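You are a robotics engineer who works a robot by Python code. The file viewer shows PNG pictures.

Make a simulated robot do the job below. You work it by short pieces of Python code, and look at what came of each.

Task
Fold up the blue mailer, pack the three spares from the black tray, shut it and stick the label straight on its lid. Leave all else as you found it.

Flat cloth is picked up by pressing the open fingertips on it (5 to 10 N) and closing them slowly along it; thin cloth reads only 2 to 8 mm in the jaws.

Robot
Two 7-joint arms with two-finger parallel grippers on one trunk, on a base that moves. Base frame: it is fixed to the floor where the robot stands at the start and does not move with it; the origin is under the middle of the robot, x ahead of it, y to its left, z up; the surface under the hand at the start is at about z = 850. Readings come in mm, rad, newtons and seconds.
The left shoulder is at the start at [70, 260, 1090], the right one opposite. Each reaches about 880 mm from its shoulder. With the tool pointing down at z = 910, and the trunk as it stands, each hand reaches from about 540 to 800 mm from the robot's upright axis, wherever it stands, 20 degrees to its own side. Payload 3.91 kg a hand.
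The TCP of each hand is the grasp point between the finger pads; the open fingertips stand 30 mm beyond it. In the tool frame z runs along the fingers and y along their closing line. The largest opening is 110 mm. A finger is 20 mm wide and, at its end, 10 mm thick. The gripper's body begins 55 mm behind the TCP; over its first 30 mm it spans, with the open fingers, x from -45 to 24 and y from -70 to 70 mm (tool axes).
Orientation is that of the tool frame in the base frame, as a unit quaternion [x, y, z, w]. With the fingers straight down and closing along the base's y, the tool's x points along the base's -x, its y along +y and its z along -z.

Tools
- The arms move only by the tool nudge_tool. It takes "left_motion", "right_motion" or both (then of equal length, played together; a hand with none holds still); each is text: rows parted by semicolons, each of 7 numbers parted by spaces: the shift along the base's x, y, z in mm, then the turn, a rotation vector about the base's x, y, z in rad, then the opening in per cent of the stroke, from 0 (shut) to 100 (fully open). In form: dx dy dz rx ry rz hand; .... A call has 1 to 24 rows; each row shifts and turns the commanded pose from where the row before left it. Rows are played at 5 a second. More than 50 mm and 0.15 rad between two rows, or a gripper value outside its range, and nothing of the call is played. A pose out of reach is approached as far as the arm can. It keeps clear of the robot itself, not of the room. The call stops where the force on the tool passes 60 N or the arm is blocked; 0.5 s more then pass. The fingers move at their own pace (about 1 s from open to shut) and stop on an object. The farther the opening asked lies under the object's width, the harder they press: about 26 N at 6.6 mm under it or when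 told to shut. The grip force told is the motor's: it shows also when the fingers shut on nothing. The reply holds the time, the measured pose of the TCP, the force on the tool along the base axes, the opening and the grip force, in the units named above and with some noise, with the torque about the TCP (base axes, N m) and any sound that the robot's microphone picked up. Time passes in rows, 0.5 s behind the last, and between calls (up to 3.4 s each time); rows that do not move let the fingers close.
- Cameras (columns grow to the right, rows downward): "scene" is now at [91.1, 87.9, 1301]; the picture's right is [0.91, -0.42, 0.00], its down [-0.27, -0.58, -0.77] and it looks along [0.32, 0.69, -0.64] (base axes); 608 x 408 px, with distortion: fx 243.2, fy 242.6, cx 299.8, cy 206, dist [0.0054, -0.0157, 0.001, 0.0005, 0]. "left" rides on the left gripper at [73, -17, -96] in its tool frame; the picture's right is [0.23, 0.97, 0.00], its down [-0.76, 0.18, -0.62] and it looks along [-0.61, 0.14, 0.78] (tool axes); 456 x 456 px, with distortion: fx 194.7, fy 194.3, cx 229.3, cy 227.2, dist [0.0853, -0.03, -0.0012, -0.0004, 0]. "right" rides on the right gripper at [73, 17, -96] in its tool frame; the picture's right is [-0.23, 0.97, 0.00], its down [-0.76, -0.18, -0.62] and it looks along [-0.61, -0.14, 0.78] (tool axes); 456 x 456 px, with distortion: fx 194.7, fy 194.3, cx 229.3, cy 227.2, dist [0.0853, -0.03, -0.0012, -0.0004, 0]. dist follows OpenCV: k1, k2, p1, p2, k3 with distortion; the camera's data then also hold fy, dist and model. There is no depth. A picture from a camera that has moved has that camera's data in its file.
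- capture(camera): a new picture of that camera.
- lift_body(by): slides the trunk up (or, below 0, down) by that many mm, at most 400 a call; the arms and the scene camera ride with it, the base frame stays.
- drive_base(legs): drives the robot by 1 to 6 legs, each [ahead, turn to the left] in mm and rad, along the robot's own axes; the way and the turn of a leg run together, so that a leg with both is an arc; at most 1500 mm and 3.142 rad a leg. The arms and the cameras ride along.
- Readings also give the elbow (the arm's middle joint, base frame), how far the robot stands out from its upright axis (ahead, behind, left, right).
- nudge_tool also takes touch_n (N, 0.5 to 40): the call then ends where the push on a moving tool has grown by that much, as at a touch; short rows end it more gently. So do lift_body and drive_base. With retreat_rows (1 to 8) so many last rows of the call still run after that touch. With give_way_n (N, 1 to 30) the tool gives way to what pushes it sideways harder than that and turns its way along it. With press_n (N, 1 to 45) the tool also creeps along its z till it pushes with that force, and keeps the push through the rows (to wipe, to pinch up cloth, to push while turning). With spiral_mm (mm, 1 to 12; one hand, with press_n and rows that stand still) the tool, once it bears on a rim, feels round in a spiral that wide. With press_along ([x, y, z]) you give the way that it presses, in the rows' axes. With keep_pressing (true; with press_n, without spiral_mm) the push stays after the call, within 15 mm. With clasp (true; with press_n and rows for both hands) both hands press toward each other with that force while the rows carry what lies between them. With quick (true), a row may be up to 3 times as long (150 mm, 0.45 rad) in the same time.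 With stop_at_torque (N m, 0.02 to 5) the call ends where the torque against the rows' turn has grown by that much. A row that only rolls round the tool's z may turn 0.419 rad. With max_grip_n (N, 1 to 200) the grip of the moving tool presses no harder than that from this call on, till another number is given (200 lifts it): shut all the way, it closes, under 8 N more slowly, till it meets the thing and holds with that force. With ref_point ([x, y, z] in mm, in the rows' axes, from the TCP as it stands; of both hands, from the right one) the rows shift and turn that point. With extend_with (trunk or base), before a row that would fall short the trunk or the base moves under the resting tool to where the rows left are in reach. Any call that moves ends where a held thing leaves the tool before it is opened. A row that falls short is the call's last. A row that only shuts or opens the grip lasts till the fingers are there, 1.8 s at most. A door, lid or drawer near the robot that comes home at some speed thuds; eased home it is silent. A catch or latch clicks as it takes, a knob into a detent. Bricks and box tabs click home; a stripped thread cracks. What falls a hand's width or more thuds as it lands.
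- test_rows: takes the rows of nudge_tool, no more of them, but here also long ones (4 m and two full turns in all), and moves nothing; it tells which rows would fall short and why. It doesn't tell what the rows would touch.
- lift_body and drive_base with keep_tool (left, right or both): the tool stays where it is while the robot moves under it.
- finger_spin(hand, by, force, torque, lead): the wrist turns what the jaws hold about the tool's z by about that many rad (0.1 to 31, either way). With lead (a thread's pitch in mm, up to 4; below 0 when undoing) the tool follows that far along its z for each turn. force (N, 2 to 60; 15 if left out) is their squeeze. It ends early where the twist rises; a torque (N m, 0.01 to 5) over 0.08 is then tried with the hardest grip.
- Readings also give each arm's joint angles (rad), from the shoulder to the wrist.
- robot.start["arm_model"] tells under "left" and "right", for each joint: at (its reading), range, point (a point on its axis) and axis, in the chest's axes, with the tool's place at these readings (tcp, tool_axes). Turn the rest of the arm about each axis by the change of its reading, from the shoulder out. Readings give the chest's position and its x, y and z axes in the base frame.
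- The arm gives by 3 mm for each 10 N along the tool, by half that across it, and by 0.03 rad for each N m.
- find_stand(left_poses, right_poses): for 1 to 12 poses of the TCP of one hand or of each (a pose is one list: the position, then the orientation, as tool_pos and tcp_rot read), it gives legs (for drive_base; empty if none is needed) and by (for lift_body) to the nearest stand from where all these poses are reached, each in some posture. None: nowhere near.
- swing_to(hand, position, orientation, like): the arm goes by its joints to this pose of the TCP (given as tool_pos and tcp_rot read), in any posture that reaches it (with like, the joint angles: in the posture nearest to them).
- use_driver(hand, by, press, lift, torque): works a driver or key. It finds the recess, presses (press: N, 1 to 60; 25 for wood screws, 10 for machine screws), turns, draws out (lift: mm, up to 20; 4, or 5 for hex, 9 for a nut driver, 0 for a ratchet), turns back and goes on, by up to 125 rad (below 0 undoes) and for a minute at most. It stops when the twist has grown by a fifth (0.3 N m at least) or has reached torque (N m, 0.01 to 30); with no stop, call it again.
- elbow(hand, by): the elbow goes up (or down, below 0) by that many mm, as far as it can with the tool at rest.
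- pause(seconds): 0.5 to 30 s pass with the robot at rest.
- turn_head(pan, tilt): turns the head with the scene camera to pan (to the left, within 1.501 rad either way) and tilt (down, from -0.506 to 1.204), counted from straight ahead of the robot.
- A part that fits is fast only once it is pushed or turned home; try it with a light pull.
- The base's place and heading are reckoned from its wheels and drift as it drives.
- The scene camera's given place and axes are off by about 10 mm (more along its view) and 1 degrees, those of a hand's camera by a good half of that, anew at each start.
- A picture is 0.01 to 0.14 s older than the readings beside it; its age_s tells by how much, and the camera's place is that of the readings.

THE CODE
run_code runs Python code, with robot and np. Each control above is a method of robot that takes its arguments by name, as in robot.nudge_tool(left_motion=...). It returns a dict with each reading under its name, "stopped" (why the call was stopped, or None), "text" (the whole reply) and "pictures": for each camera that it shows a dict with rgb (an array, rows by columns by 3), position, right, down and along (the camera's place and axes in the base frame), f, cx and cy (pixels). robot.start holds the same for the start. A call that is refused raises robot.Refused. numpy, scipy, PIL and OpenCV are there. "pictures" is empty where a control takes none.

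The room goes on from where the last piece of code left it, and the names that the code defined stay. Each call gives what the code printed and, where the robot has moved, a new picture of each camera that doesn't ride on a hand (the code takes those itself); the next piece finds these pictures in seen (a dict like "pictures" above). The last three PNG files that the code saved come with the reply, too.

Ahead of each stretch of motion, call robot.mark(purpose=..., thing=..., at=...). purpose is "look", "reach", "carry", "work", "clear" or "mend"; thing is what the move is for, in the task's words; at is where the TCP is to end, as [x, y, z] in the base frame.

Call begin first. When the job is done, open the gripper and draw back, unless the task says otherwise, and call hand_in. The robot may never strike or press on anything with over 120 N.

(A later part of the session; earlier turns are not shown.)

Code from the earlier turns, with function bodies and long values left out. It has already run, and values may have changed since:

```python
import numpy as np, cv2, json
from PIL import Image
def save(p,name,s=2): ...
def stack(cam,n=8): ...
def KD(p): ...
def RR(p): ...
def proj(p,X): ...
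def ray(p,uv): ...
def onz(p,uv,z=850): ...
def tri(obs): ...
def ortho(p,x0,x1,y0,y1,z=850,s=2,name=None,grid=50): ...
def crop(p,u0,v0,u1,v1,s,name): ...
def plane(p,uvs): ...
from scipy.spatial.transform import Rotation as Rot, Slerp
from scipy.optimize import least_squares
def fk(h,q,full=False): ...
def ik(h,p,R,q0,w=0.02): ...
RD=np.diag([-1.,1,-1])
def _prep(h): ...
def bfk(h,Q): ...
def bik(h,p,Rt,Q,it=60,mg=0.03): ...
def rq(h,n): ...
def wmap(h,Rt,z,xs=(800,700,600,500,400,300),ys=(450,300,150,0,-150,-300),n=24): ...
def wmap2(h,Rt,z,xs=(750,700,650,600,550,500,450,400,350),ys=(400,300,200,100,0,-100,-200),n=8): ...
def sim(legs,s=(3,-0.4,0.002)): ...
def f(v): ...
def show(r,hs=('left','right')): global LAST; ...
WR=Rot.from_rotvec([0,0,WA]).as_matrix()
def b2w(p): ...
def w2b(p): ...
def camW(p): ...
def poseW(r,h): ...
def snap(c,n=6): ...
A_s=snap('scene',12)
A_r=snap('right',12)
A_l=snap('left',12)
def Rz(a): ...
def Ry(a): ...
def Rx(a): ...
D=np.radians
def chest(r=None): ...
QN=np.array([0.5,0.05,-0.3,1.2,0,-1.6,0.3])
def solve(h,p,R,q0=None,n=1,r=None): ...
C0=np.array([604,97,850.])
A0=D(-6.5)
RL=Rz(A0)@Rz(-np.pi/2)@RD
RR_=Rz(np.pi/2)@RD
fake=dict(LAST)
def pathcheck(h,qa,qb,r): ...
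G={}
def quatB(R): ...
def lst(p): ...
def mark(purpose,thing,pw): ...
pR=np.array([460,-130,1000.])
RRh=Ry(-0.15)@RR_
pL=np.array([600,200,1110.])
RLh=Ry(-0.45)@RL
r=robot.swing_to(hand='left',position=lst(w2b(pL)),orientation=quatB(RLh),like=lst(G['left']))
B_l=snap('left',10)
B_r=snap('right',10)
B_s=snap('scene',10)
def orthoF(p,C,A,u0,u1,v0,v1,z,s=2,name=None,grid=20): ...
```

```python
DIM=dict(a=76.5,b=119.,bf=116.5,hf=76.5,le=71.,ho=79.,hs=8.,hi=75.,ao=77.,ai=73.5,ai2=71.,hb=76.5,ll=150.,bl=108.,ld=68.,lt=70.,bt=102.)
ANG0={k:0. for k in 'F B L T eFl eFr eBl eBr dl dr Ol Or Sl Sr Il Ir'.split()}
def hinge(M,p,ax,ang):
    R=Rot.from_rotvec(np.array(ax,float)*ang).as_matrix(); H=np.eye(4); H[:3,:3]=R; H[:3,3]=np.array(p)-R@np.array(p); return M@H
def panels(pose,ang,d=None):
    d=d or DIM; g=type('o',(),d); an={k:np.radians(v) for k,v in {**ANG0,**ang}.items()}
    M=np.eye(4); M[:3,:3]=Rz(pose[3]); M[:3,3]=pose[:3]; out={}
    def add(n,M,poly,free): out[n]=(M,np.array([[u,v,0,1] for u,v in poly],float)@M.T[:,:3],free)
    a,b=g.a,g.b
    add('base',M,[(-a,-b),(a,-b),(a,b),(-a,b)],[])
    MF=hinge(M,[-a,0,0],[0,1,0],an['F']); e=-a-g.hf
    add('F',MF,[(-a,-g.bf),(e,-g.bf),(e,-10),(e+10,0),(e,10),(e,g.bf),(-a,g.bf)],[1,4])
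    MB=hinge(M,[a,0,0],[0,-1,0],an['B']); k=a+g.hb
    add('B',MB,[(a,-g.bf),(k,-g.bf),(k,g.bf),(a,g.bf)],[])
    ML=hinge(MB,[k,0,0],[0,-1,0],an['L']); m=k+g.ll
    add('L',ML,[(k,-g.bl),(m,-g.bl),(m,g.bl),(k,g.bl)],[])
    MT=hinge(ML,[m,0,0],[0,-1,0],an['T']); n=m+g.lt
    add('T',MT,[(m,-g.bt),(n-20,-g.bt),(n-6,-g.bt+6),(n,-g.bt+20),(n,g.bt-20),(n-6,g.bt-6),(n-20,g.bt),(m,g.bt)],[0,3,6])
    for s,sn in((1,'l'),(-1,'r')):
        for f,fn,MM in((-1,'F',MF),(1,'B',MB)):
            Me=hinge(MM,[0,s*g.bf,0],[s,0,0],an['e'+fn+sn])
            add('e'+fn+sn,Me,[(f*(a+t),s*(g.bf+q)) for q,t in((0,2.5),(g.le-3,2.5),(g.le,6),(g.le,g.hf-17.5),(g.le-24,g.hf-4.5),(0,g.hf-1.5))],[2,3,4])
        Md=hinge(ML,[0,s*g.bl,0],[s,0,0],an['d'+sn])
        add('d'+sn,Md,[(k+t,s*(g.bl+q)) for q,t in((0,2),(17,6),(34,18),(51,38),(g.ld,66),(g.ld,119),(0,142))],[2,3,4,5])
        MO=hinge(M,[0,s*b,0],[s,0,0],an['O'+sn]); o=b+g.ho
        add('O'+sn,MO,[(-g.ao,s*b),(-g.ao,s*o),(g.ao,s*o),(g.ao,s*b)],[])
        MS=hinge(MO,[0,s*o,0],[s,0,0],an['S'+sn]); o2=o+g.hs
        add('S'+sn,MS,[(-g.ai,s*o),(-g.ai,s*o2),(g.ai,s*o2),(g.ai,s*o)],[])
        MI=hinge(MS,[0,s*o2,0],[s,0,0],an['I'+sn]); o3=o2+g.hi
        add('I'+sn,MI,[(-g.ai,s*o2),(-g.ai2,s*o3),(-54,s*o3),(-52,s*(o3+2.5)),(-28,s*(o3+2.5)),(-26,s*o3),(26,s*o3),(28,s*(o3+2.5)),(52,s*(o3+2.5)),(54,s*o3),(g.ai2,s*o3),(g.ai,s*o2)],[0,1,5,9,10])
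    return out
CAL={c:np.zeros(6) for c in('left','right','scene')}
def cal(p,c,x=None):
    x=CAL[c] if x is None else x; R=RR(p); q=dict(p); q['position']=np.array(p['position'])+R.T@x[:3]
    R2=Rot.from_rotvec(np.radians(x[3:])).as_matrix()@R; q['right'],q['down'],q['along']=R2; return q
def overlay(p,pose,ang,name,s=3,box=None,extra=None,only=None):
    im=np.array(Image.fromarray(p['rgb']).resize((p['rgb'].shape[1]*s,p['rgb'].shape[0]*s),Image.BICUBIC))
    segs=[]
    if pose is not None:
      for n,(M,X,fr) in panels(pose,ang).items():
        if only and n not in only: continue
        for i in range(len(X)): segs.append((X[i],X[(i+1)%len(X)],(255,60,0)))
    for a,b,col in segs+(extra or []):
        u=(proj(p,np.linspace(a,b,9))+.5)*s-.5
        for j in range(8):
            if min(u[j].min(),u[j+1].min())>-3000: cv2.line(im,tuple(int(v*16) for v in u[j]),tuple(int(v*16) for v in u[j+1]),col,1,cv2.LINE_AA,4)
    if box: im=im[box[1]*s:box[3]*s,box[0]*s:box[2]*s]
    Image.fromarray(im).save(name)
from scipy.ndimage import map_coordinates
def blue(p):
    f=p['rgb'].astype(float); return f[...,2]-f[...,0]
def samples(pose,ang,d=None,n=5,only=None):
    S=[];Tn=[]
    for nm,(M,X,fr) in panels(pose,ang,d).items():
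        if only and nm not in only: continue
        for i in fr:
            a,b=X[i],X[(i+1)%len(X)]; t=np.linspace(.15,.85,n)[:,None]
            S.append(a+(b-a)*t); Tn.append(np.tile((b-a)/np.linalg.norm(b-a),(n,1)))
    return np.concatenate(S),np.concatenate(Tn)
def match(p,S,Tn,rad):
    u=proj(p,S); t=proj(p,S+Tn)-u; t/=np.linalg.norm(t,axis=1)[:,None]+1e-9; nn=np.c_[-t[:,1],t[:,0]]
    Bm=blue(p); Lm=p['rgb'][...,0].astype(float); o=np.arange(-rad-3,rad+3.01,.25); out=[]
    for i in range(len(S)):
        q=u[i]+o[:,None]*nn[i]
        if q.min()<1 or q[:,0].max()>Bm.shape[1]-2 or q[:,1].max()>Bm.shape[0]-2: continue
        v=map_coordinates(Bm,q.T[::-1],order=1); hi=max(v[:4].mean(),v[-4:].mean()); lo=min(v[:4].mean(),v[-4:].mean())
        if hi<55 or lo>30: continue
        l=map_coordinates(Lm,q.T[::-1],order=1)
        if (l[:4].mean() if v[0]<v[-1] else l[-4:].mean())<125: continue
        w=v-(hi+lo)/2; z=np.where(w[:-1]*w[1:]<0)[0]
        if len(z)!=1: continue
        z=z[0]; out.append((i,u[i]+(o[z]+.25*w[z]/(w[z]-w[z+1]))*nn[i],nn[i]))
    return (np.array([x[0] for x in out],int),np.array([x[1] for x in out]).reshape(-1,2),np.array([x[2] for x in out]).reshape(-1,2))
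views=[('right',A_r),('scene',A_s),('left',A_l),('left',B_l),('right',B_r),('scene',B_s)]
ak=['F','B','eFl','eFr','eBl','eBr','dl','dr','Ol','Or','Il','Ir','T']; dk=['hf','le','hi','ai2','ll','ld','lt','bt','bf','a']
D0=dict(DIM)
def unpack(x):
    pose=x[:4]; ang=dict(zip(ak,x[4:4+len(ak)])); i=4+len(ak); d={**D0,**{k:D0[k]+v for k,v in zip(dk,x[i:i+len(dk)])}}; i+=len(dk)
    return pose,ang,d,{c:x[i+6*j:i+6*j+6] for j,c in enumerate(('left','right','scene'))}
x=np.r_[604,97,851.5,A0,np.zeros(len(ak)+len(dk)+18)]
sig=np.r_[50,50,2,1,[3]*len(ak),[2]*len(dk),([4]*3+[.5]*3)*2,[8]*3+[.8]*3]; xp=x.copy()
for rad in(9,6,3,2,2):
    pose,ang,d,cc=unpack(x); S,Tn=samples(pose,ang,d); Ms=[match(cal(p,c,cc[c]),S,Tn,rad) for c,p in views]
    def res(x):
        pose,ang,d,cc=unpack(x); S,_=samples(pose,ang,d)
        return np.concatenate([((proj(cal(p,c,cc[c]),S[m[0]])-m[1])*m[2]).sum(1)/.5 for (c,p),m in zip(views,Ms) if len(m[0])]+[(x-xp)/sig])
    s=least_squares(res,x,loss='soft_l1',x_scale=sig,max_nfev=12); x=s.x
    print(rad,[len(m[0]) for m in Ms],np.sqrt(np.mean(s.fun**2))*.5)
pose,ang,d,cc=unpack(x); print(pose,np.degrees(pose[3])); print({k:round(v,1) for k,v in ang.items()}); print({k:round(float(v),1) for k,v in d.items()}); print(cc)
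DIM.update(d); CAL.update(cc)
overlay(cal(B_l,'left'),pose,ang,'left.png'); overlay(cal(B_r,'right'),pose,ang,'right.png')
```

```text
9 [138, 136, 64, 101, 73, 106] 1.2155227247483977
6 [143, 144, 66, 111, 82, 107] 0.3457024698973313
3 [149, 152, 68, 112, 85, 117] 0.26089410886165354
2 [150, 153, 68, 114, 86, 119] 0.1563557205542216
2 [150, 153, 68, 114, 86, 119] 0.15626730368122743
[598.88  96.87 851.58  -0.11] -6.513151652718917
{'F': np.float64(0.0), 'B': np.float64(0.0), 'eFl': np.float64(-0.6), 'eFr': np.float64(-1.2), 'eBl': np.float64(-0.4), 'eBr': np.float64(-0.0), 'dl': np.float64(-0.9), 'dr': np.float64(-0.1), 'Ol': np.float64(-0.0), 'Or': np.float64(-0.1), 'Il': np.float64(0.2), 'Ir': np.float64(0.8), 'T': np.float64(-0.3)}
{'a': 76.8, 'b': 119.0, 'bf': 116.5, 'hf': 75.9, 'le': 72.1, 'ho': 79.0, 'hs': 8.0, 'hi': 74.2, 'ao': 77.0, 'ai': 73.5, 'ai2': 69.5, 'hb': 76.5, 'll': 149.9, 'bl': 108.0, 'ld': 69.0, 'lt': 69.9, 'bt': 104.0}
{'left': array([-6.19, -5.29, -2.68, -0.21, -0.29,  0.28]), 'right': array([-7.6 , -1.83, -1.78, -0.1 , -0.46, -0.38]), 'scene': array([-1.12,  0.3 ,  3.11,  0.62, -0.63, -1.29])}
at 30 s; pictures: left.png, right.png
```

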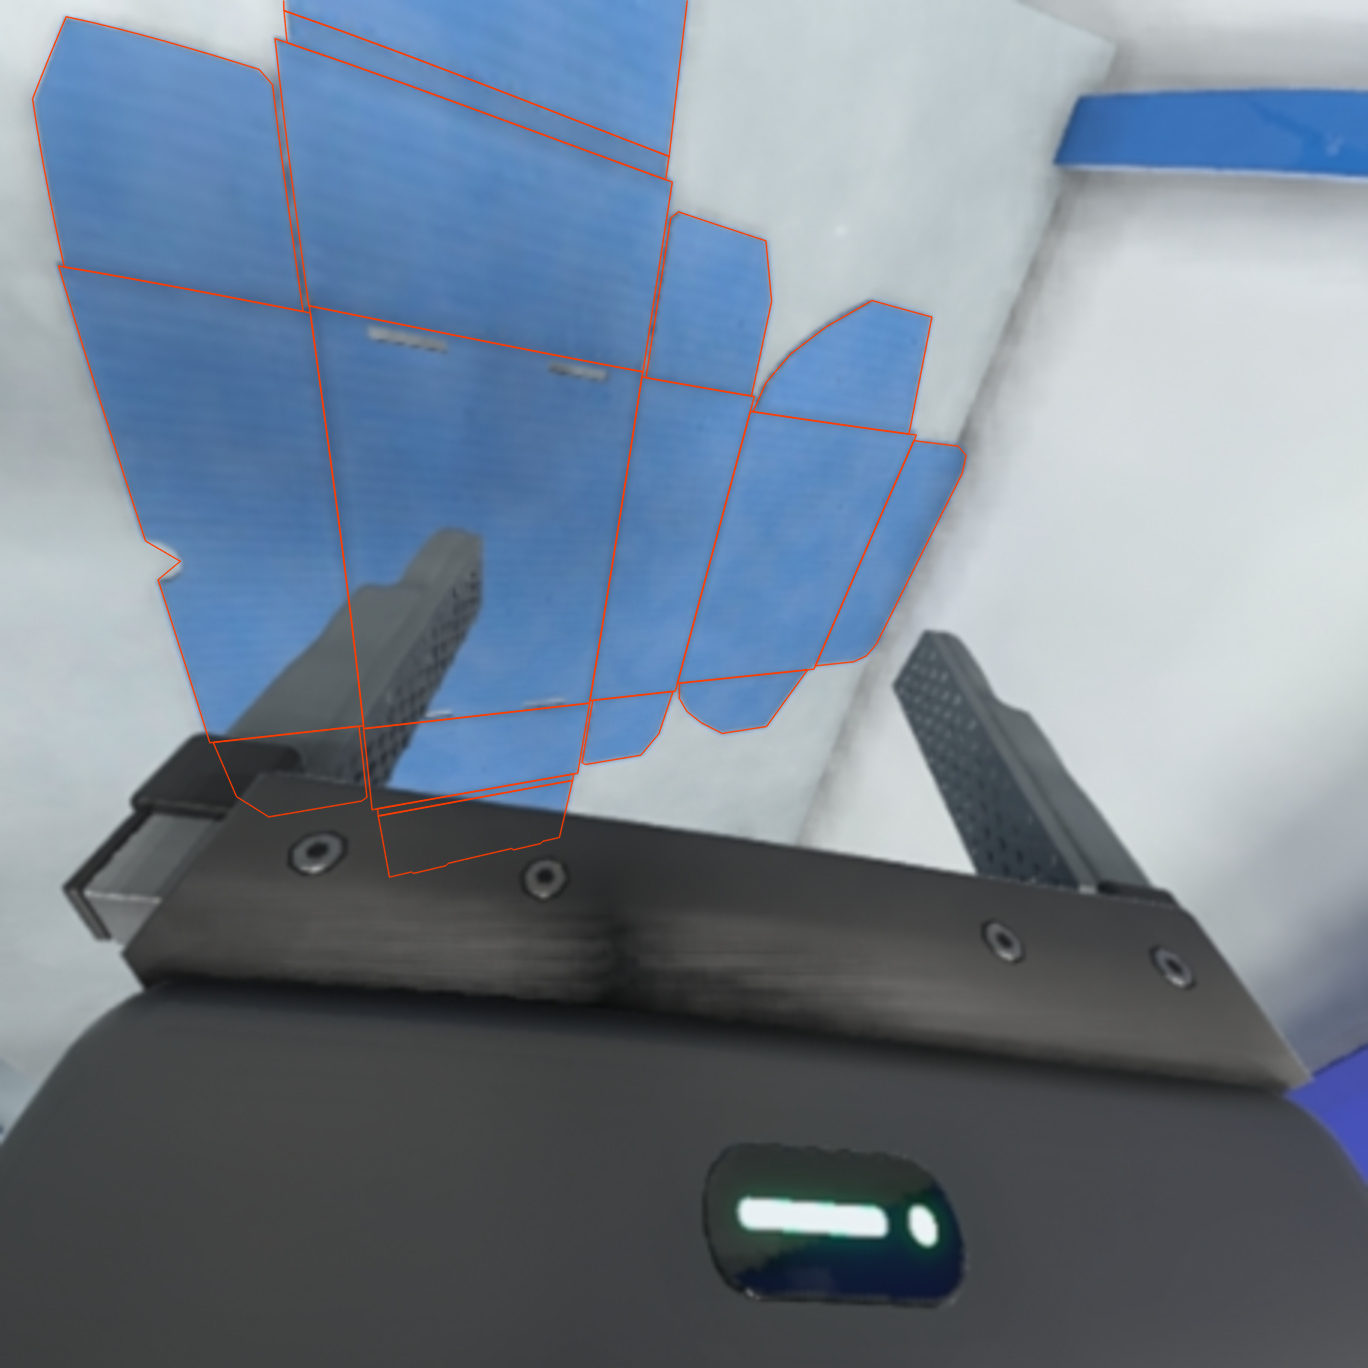

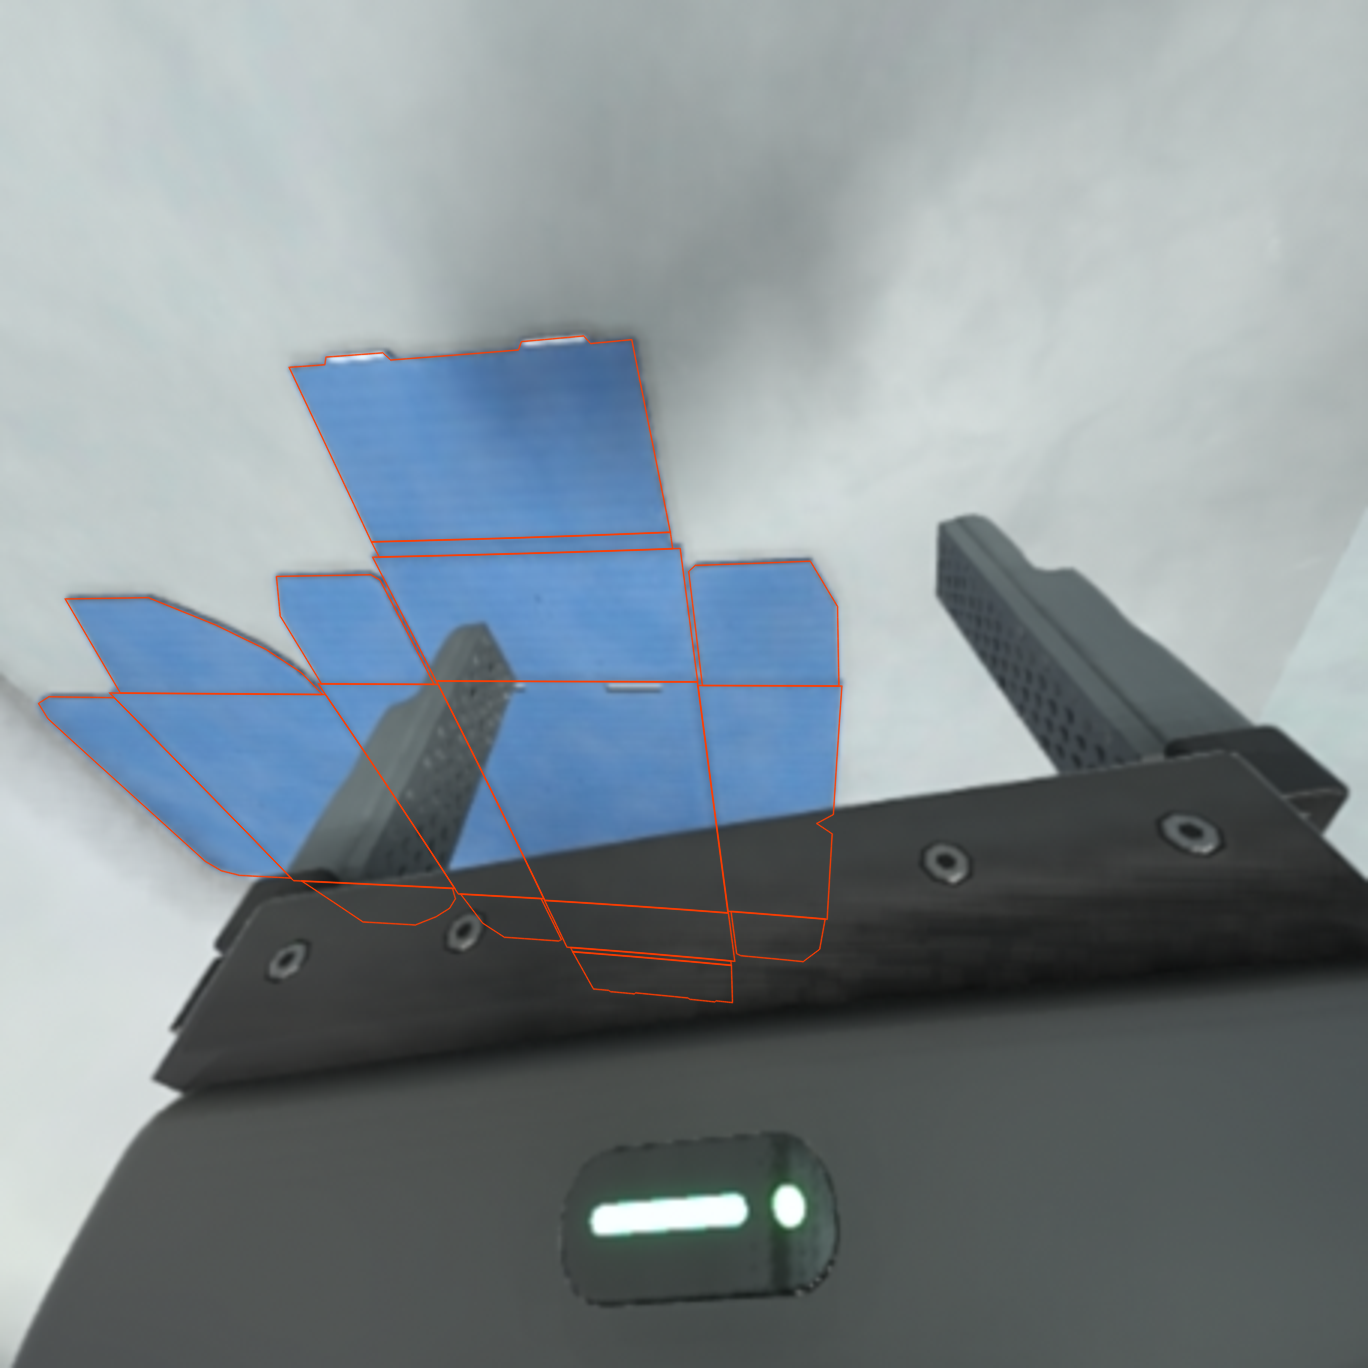

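```python
POSE=pose.copy()
tips={'left':[((10,-55,30),(483,538)),((-10,-55,30),(481,606)),((10,55,30),(926,633)),((-10,55,30),(893,685))],
      'right':[((10,-55,30),(485,623)),((-10,-55,30),(516,679)),((10,55,30),(938,523)),((-10,55,30),(937,593))]}
for h,p in(('left',B_l),('right',B_r)):
    T,R=poseW(LAST,h)
    for q,uv in tips[h]:
        X=T+R@np.array(q,float)
        print(h,q,uv,'raw',((proj(p,X)+.5)*3-.5).round(0),'cal',((proj(cal(p,h),X)+.5)*3-.5).round(0))
```

```text
left (10, -55, 30) (483, 538) raw [[458. 512.]] cal [[488. 541.]]
left (-10, -55, 30) (481, 606) raw [[460. 590.]] cal [[487. 614.]]
left (10, 55, 30) (926, 633) raw [[912. 609.]] cal [[929. 635.]]
left (-10, 55, 30) (893, 685) raw [[877. 671.]] cal [[893. 693.]]
right (10, -55, 30) (485, 623) raw [[456. 605.]] cal [[485. 616.]]
right (-10, -55, 30) (516, 679) raw [[492. 669.]] cal [[518. 678.]]
right (10, 55, 30) (938, 523) raw [[922. 508.]] cal [[947. 518.]]
right (-10, 55, 30) (937, 593) raw [[920. 588.]] cal [[943. 596.]]
at 30 s; pictures: none, as the robot has not moved
```

```python
from scipy.interpolate import PchipInterpolator
OP={'left':100.,'right':100.}
def cur(h): 
    p,R=poseW(LAST,h); return (p,R,OP[h])
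def rows_of(h,seq,start=None):
    p,R,_=start or cur(h); out=[]
    for q,Rq,o in seq:
        d=WR@(np.array(q,float)-p); w=WR@Rot.from_matrix(Rq@R.T).as_rotvec()
        out.append('%.2f %.2f %.2f %.4f %.4f %.4f %.1f'%(*d,*w,o)); p,R=np.array(q,float),Rq
    return '; '.join(out)
def path(wps,n=None,step=38.,astep=0.125,ease=True):
    P_=np.array([w[0] for w in wps],float); Rs=Rot.from_matrix([w[1] for w in wps]); O=np.array([w[2] for w in wps],float)
    seg=np.maximum(np.maximum(np.linalg.norm(np.diff(P_,axis=0),axis=1)/step,(Rs[1:]*Rs[:-1].inv()).magnitude()/astep),0.05)
    s=np.r_[0,np.cumsum(seg)]
    if n is None: n=int(np.ceil(s[-1]*(1.15 if ease else 1)))+(1 if ease else 0)
    t=np.arange(1,n+1)/n
    if ease:
        v=np.ones(n); 
        if n>=4: v[0]=.55; v[-1]=.4; v[-2]=.8
        t=np.cumsum(v)/v.sum()
    t=np.clip(t*s[-1],0,s[-1])
    Pi=PchipInterpolator(s,P_)(t) if len(wps)>2 else P_[0]+(P_[1]-P_[0])*(t/s[-1])[:,None]
    return [(p,R,float(o)) for p,R,o in zip(Pi,Slerp(s,Rs)(t).as_matrix(),np.interp(t,s,O))]
def pad(seq,n): return list(seq)+[seq[-1]]*(n-len(seq))
def mk(L,R,sl=None,sr=None):
    a={}
    if L and R: n=max(len(L),len(R)); L=pad(L,n); R=pad(R,n)
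    if L: a['left_motion']=rows_of('left',L,sl)
    if R: a['right_motion']=rows_of('right',R,sr)
    return a
def test(L=None,R=None):
    t=robot.test_rows(**mk(L,R))['text']; print('TEST',t[:900]); return t
def show(r,hs=('left','right')):
    global LAST; LAST=r
    print('t',r['time_s'],'stopped:',r['stopped'],'chest z',r['chest position'][2])
    for h in hs:
        p,R=poseW(r,h)
        print(' ',h[0].upper(),p.round(1),'z',R[:,2].round(3),'y',R[:,1].round(3),'F',(np.array(r[h+'_contact_force'])@WR).round(1),'M',(np.array(r[h+'_moment'])@WR).round(2),'op',r[h+'_opening'],r[h+'_finger_force'],'q',np.round(r[h+'_joint angles'],2))
    known=('time_s','left_','right_','trunk travel','robot x','stands out','chest ','head pan')
    for l in r['text'].split('\n'):
        if not l.startswith(known): print('  >>',l)
def go(L=None,R=None,sl=None,sr=None,**kw):
    if 'press_along' in kw: kw['press_along']=lst(WR@np.array(kw['press_along'],float))
    r=robot.nudge_tool(**mk(L,R,sl,sr),**kw)
    if L: OP['left']=L[-1][2]
    if R: OP['right']=R[-1][2]
    show(r); return r
def bx(u,v,w=0.,pose=None):
    pose=POSE if pose is None else pose
    return np.array(pose[:3])+Rz(pose[3])@np.array([u,v,w],float)
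def ub(p,pose=None):
    pose=POSE if pose is None else pose
    return (np.array(p)-pose[:3])@Rz(pose[3])
def RB(R): return Rz(POSE[3])@R
RINL=Rz(-np.pi/2)@RD; RINR=Rz(np.pi/2)@RD
np.set_printoptions(precision=3,suppress=True,linewidth=220)
Lw=path([cur('left'),(bx(15,75,100),RB(RINL),28),(bx(15,70,38),RB(RINL),28)])
test(L=Lw)
mark('reach','blue mailer',bx(15,70,30))
r=go(L=Lw)
p,R,o=cur('left')
r=go(L=[(p-[0,0,1.2*k],R,o) for k in range(1,14)],touch_n=3)
```

```text
TEST every row is in reach
t 32.0 stopped: None chest z 1418.8
  L [621.7 165.8 889.5] z [-0.    -0.007 -1.   ] y [ 0.993 -0.116  0.001] F [ 0.2 -0.8  0.4] M [0.01 0.01 0.01] op 31.3 0.1 q [ 0.65 -0.09 -0.13  0.82 -0.1  -1.48 -1.43]
  R [ 459.3 -130.8  999.9] z [ 0.147  0.    -0.989] y [-0.989 -0.003 -0.147] F [ 0.4 -0.1  0.9] M [ 0.03 -0.01  0.  ] op 110.0 0.0 q [ 0.2  -0.02 -0.38  1.92 -0.   -1.98 -1.19]
  >> left joints allow a turn about the tool's z of: [2.618, -5.76]
t 34.1 stopped: stopped in row 8 (left hand): the force on the tool changed by as much as was asked; the commanded pose now lies on the row's line, as far along as the tool got chest z 1418.8
  L [622.3 165.5 883.2] z [-0.    -0.007 -1.   ] y [ 0.993 -0.116  0.001] F [-0.3 -0.3  0.3] M [0.01 0.01 0.02] op 31.3 0.0 q [ 0.66 -0.09 -0.13  0.79 -0.1  -1.45 -1.43]
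  R [ 459.  -130.9 1000. ] z [ 0.147  0.    -0.989] y [-0.989 -0.003 -0.147] F [0.4 0.3 0.4] M [-0.03  0.01  0.  ] op 110.0 0.1 q [ 0.2  -0.02 -0.38  1.92 -0.   -1.98 -1.19]
  >> left joints allow a turn about the tool's z of: [2.618, -5.585]
  >> stopped in row 8 (left hand): the force on the tool changed by as much as was asked; the commanded pose now lies on the row's line, as far along as the tool got
at 34 s; pictures: scene
```

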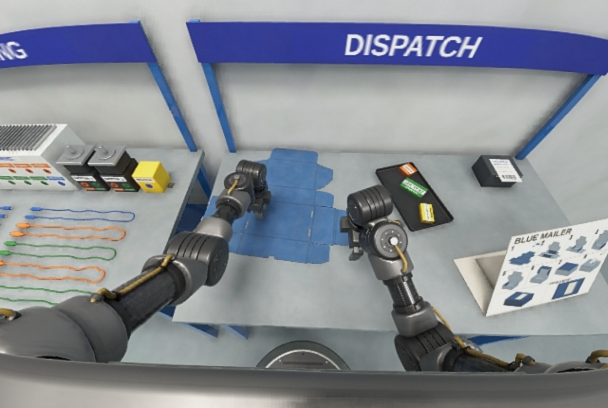

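```python
p,R,o=cur('left')
sh=np.array([490,10,0])-np.r_[POSE[:2],0]
mark('carry','blue mailer',p+sh)
seq=[(p,R,o)]*2+path([(p,R,o),(p+sh,R,o)],n=10)
r=go(L=seq,press_n=9,keep_pressing=True)
C_l=snap('left'); C_r=snap('right'); C_s=snap('scene')
def fit(views,pose,ang,keys=(),only=None,rads=(8,4,2,2),freepose=True,n=5,verbose=True):
    x=np.r_[pose[0],pose[1],pose[3],[ang.get(k,0.) for k in keys]]; xp=x.copy(); sig=np.r_[np.array([30,30,.3])*(1 if freepose else 1e-3),[20]*len(keys)]
    vs=[cal(p,c) for c,p in views]
    def un(x): return np.array([x[0],x[1],pose[2],x[2]]),{**ang,**dict(zip(keys,x[3:]))}
    for rad in rads:
        S,Tn=samples(*un(x),only=only,n=n); Ms=[match(p,S,Tn,rad) for p in vs]
        def res(x):
            S,_=samples(*un(x),only=only,n=n)
            return np.concatenate([((proj(p,S[m[0]])-m[1])*m[2]).sum(1)/.5 for p,m in zip(vs,Ms) if len(m[0])]+[(x-xp)/sig])
        s=least_squares(res,x,loss='soft_l1',x_scale=np.r_[1,1,.01,[1]*len(keys)],max_nfev=15); x=s.x
    po,an=un(x)
    if verbose: print('fit',[len(m[0]) for m in Ms],'rms %.2f'%(np.sqrt(np.mean(s.fun**2))*.5),po[:3].round(1),'yaw %.2f'%np.degrees(po[3]),{k:round(float(an[k]),1) for k in keys})
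    return po,an
g=POSE.copy(); g[:2]+=sh[:2]
po,an=fit([('left',C_l),('right',C_r),('scene',C_s)],g,{})
overlay(cal(C_l,'left'),po,an,'left.png',2); overlay(cal(C_r,'right'),po,an,'right.png',2)
```

```text
t 37.1 stopped: None chest z 1418.8
  L [514.   78.3 883.1] z [ 0.001 -0.002 -1.   ] y [ 0.993 -0.118  0.001] F [1.9 4.1 9.2] M [0.13 0.04 0.  ] op 30.9 0.0 q [ 0.36 -0.14 -0.35  1.26 -0.06 -1.65 -1.25]
  R [ 459.7 -129.3  999.9] z [ 0.147  0.    -0.989] y [-0.989 -0.003 -0.147] F [-0.5  0.2  0.2] M [ 0.    0.01 -0.03] op 110.0 0.1 q [ 0.2  -0.02 -0.38  1.92 -0.   -1.97 -1.19]
  >> left joints allow a turn about the tool's z of: [4.363, -0.698]
fit [1, 12, 6] rms 1.05 [485.9 -12.2 851.6] yaw -2.66 {}
at 37 s; pictures: scene, left.png, right.png
```

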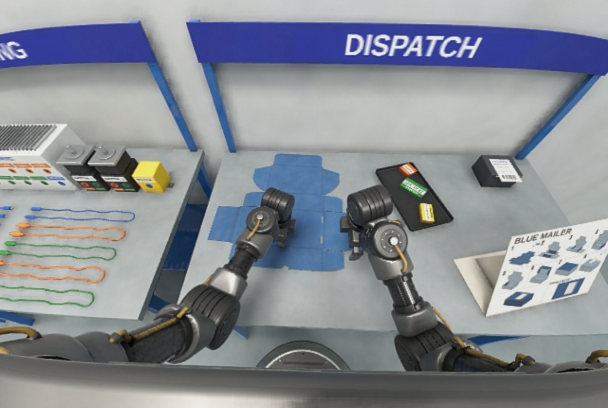

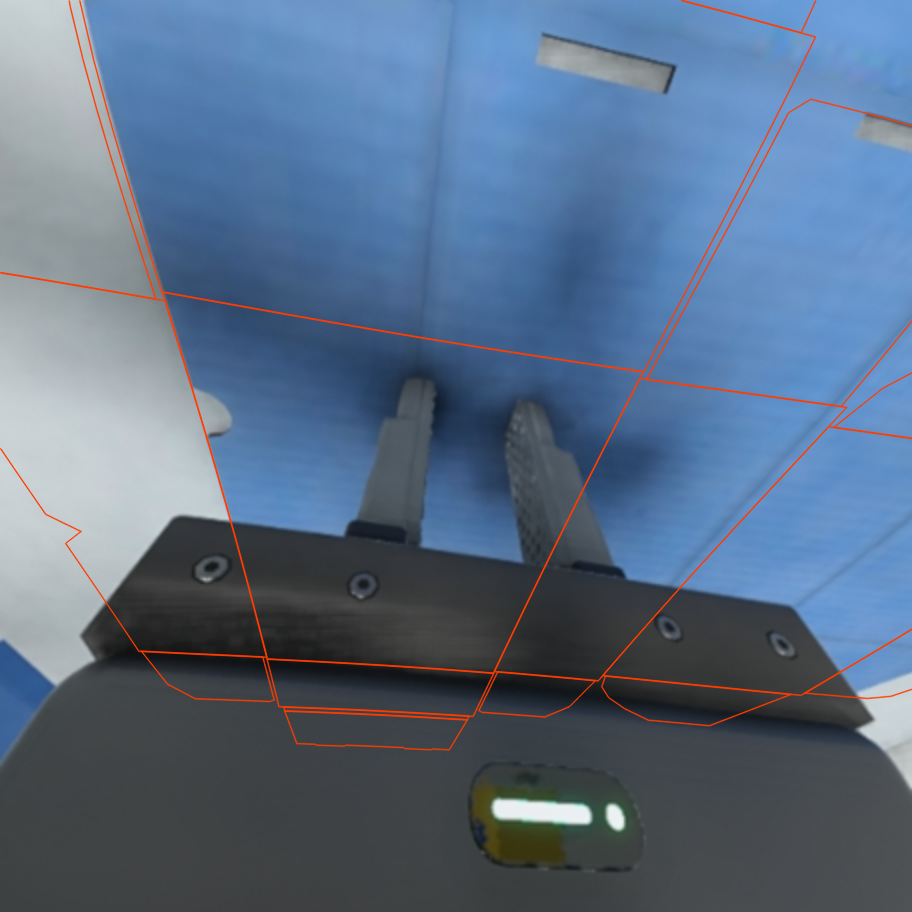

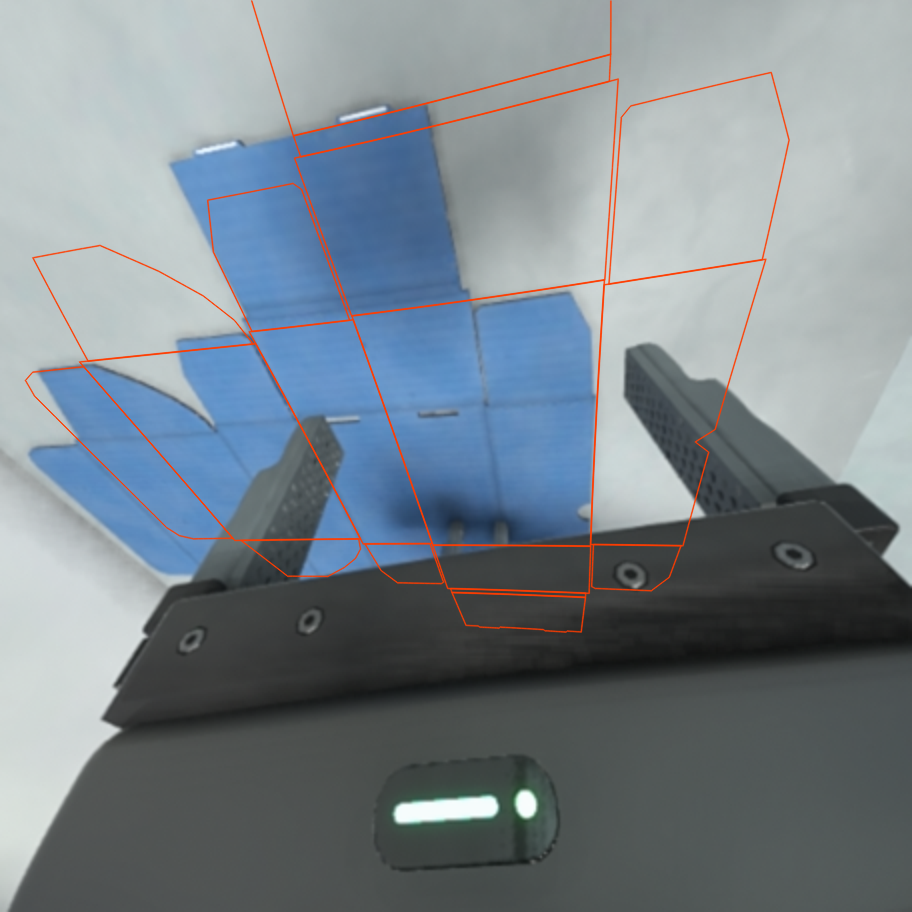

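```python
def pick(p,c,uv,s,z=851.6): return onz(cal(p,c),(np.array(uv,float)+.5)/s-.5,z)
pts=pick(C_r,'right',[[170,163],[427,103],[594,396]],2); print(pts)
dv=pts[0]-pts[1]; yaw=np.arctan2(dv[1],dv[0]); c=(pts[0]+pts[1])/2+Rz(yaw)@[0,280,0]
po,an=fit([('left',C_l),('right',C_r),('scene',C_s)],np.r_[c[:2],851.6,yaw],{})
POSE=po; print(ub(cur('left')[0]))
overlay(cal(C_l,'left'),po,an,'left.png',2); overlay(cal(C_r,'right'),po,an,'right.png',2)
crop(C_l,170,160,310,280,8,'c.png')
r=robot.pause(seconds=0.5); show(r)
```

```text
[[ 621.835 -224.765  851.6  ]
 [ 481.188 -218.04   851.6  ]
 [ 408.94   -53.019  851.6  ]]
fit [8, 87, 119] rms 0.43 [566.1  58.1 851.6] yaw -2.85 {}
[-53.117  17.6    31.5  ]
t 37.6 stopped: None chest z 1418.9
  L [513.9  78.2 883. ] z [ 0.001 -0.002 -1.   ] y [ 0.993 -0.118  0.001] F [2.6 3.1 9.8] M [ 0.14  0.07 -0.04] op 30.9 0.0 q [ 0.36 -0.14 -0.35  1.26 -0.06 -1.65 -1.25]
  R [ 459.5 -129.4 1000.1] z [ 0.147  0.    -0.989] y [-0.989 -0.003 -0.147] F [ 0.2 -0.1  0.2] M [-0.03  0.01 -0.02] op 110.0 0.0 q [ 0.2  -0.02 -0.38  1.92 -0.   -1.98 -1.19]
at 38 s; pictures: scene, left.png, right.png, c.png
```

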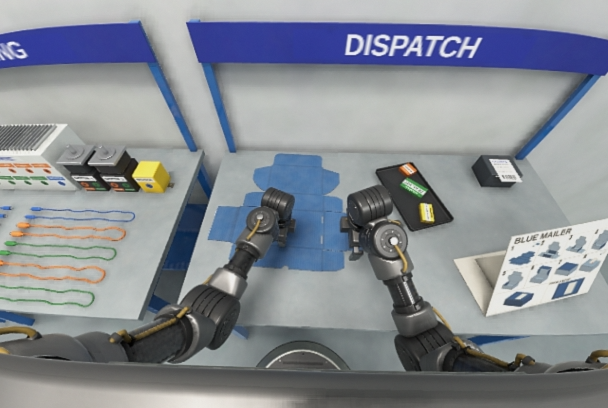

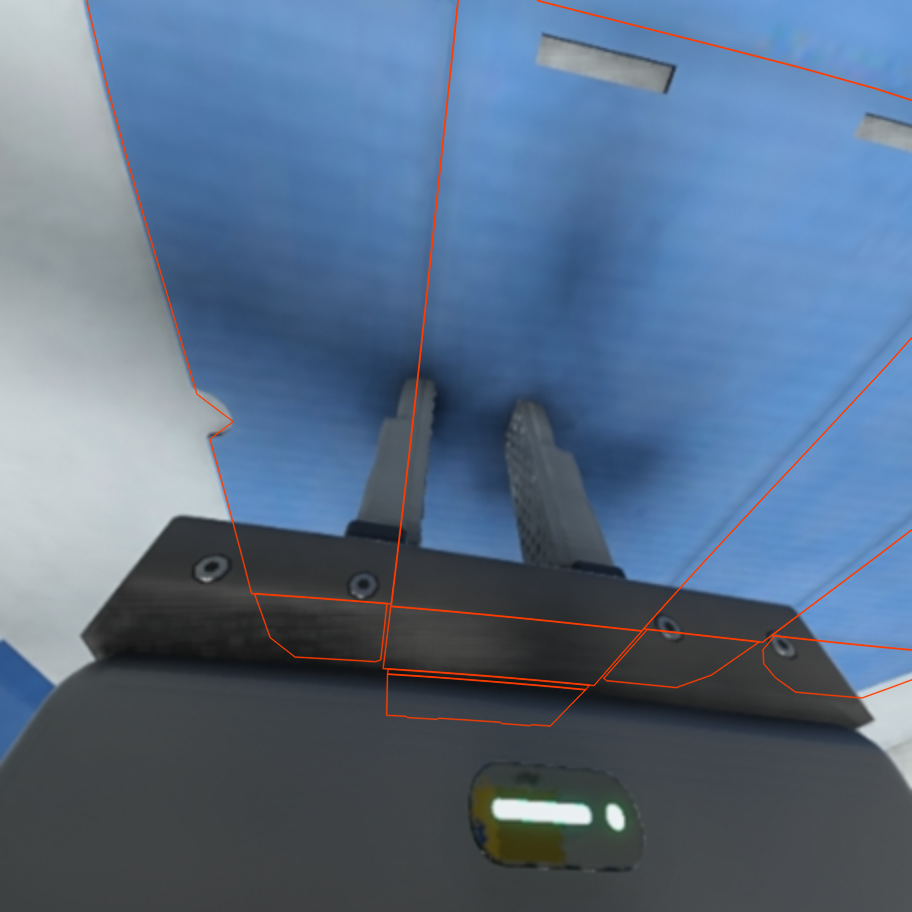

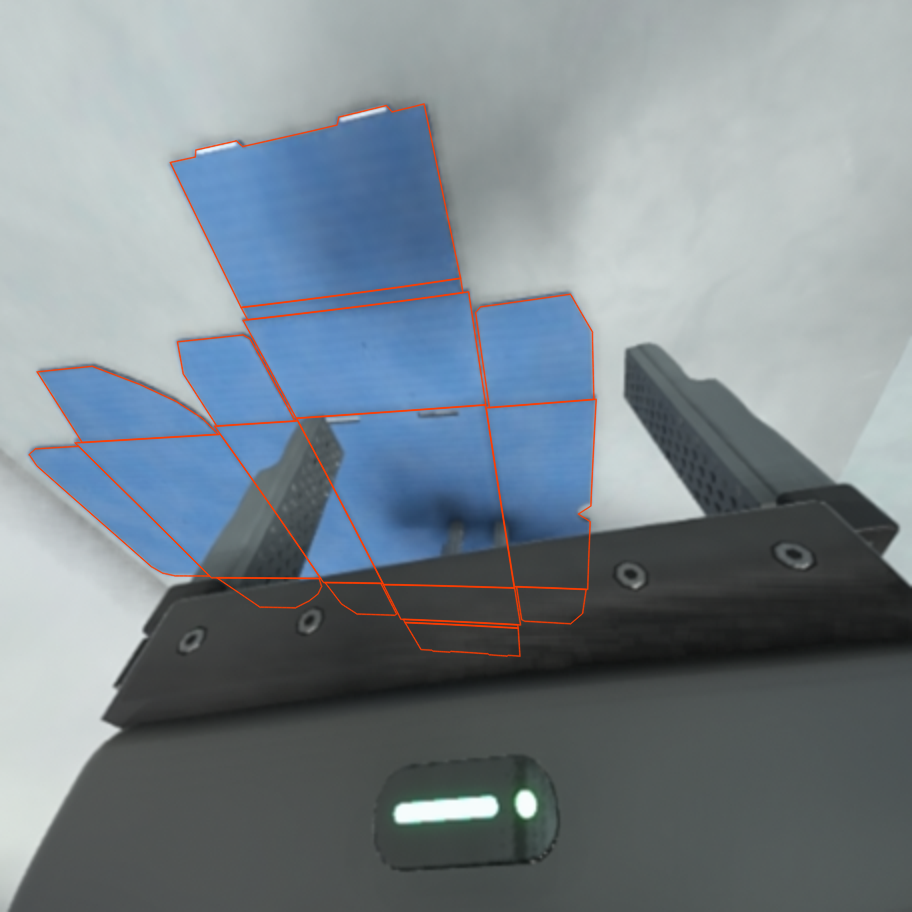

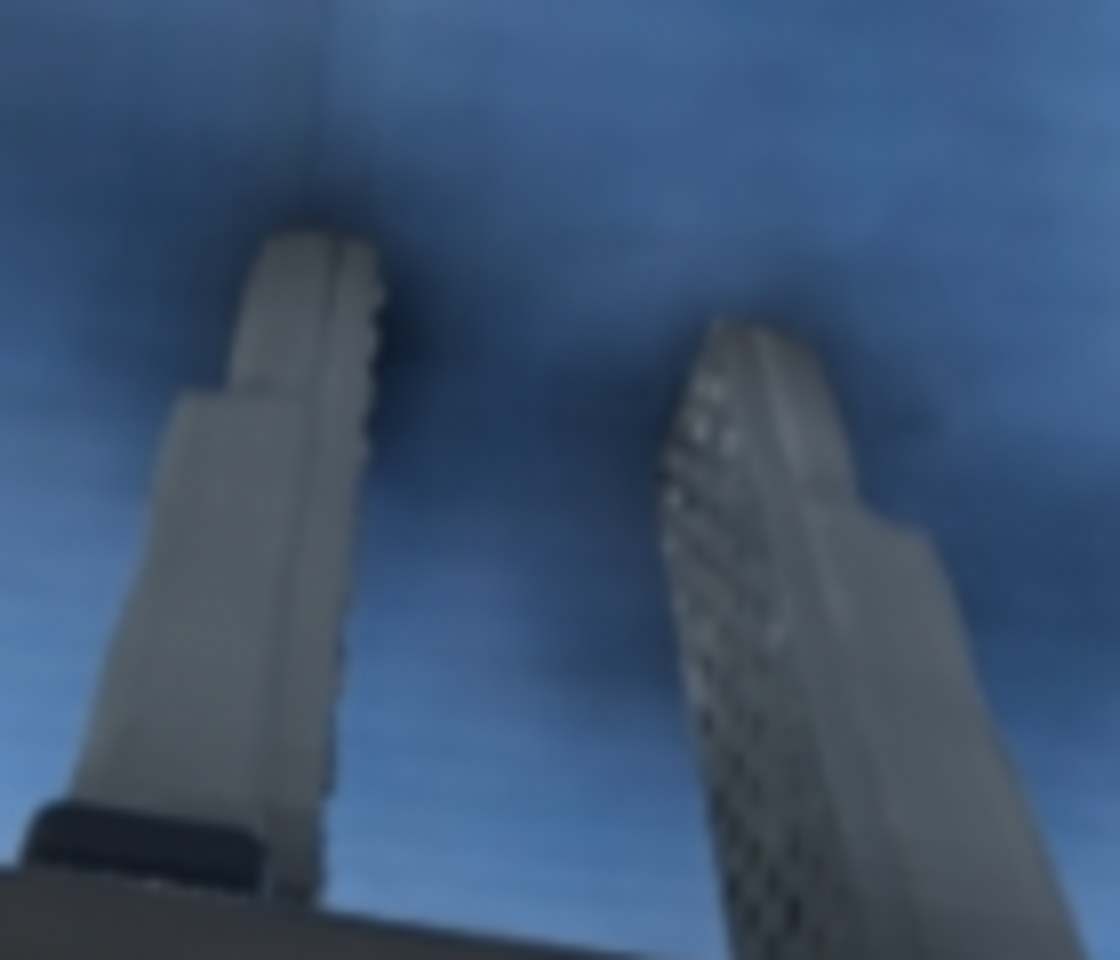

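```python
POSE[2]=852.0   # mid-plane of the board, about
def at(pt,R,loc,o): return (np.array(pt)-R@np.array(loc,float),R,o)
RH=RB(Rx(D(-25))@RINL)
p,R,o=cur('left')
Lw=path([(p,R,o),(p+[6,2,10],R,o),at(bx(20,40,12),RH,(10,0,30),28),at(bx(25,42,2),RH,(10,0,30),28)],n=9)
RF=RB(Ry(D(-2))@RINR); EF=-DIM['a']-DIM['hf']
Rw=path([cur('right'),at(bx(EF-8,-45,45),RF,(0,55,30),100),at(bx(EF-5,-30,3),RF,(0,55,30),100)],n=9)
test(Lw,Rw)
mark('reach','blue mailer front wall',Rw[-1][0])
r=go(Lw,Rw)
r=go(L=[cur('left')]*3,press_n=15,press_along=[0,0,-1],keep_pressing=True)
p,R,o=cur('right')
r=go(R=[(p-[0,0,.6*k],R,o) for k in range(1,16)],touch_n=2)
D_r=snap('right'); D_l=snap('left'); D_s=snap('scene')
po,an=fit([('left',D_l),('right',D_r),('scene',D_s)],POSE,{},rads=(4,2,2))
T,R,_=cur('right'); print('pad edge',ub(T+R@[0,55,30],po),'far',ub(T+R@[0,-55,30],po),EF)
overlay(cal(D_r,'right'),po,an,'right.png',3); save(D_l,'left.png',2)
```

```text
TEST right hand would fall short: row 6, 7, 8, 9 (row 6: the arm would meet the robot's body; short by 12.0 mm and 0.017 rad; the last pose is in reach with the trunk moved by -250.0 mm; with extend_with the robot looks for a place from which the rows are in reach)
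t 40.8 stopped: None chest z 1419.8
  L [570.4  95.4 892. ] z [-0.019 -0.323 -0.946] y [ 0.998 -0.065  0.003] F [-0.4  1.  -0.3] M [ 0.01 -0.    0.  ] op 31.0 0.0 q [ 0.58 -0.13  0.16  0.88 -0.98 -1.42 -0.73]
  R [457.6   2.8 947. ] z [ 0.059 -0.005 -0.998] y [-0.997  0.045 -0.06 ] F [-0.6 -0.4 -0.1] M [-0.02  0.02  0.01] op 110.0 0.1 q [ 0.35 -0.13 -0.78  1.52  0.43 -1.84 -1.16]
  >> right hand out of reach, approached as far as the arm can: row 6 (row 6: the arm would meet the robot's body; short by 12.0 mm and 0.017 rad)
  >> left joints allow a turn about the tool's z of: [4.189, -0.873]
  >> right joints allow a turn about the tool's z of: [0.349, 0.0]
t 41.7 stopped: None chest z 1420.0
  L [571.9  95.4 884.5] z [-0.013 -0.322 -0.947] y [ 0.998 -0.064  0.009] F [-3.9  0.4 17.4] M [-0.03  0.19  0.11] op 31.0 0.0 q [ 0.59 -0.12  0.12  0.83 -0.93 -1.36 -0.75]
  R [455.1   3.9 947.9] z [ 0.062 -0.006 -0.998] y [-0.997  0.043 -0.062] F [-0.   0.9  0.4] M [-0.02 -0.   -0.01] op 110.0 0.1 q [ 0.35 -0.13 -0.78  1.52  0.43 -1.84 -1.16]
  >> left joints allow a turn about the tool's z of: [4.189, -1.047]
t 45.7 stopped: None chest z 1420.1
  L [572.   95.4 884.4] z [-0.017 -0.322 -0.947] y [ 0.998 -0.064  0.004] F [-4.  -1.  14.2] M [-0.04  0.18 -0.02] op 31.0 0.1 q [ 0.59 -0.12  0.13  0.84 -0.94 -1.37 -0.75]
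  R [459.    1.8 938.1] z [ 0.062 -0.006 -0.998] y [-0.997  0.045 -0.062] F [ 0.7  0.3 -0.4] M [ 0.01  0.03 -0.01] op 110.0 0.0 q [ 0.34 -0.13 -0.77  1.49  0.42 -1.81 -1.17]
  >> right joints allow a turn about the tool's z of: [0.524, 0.0]
fit [11, 18, 87] rms 0.62 [566.8  57.1 852. ] yaw -2.97 {}
pad edge [-157.821  -61.228   52.729] far [-48.038 -60.471  59.588] -152.68709349244943
at 46 s; pictures: scene, right.png, left.png
```

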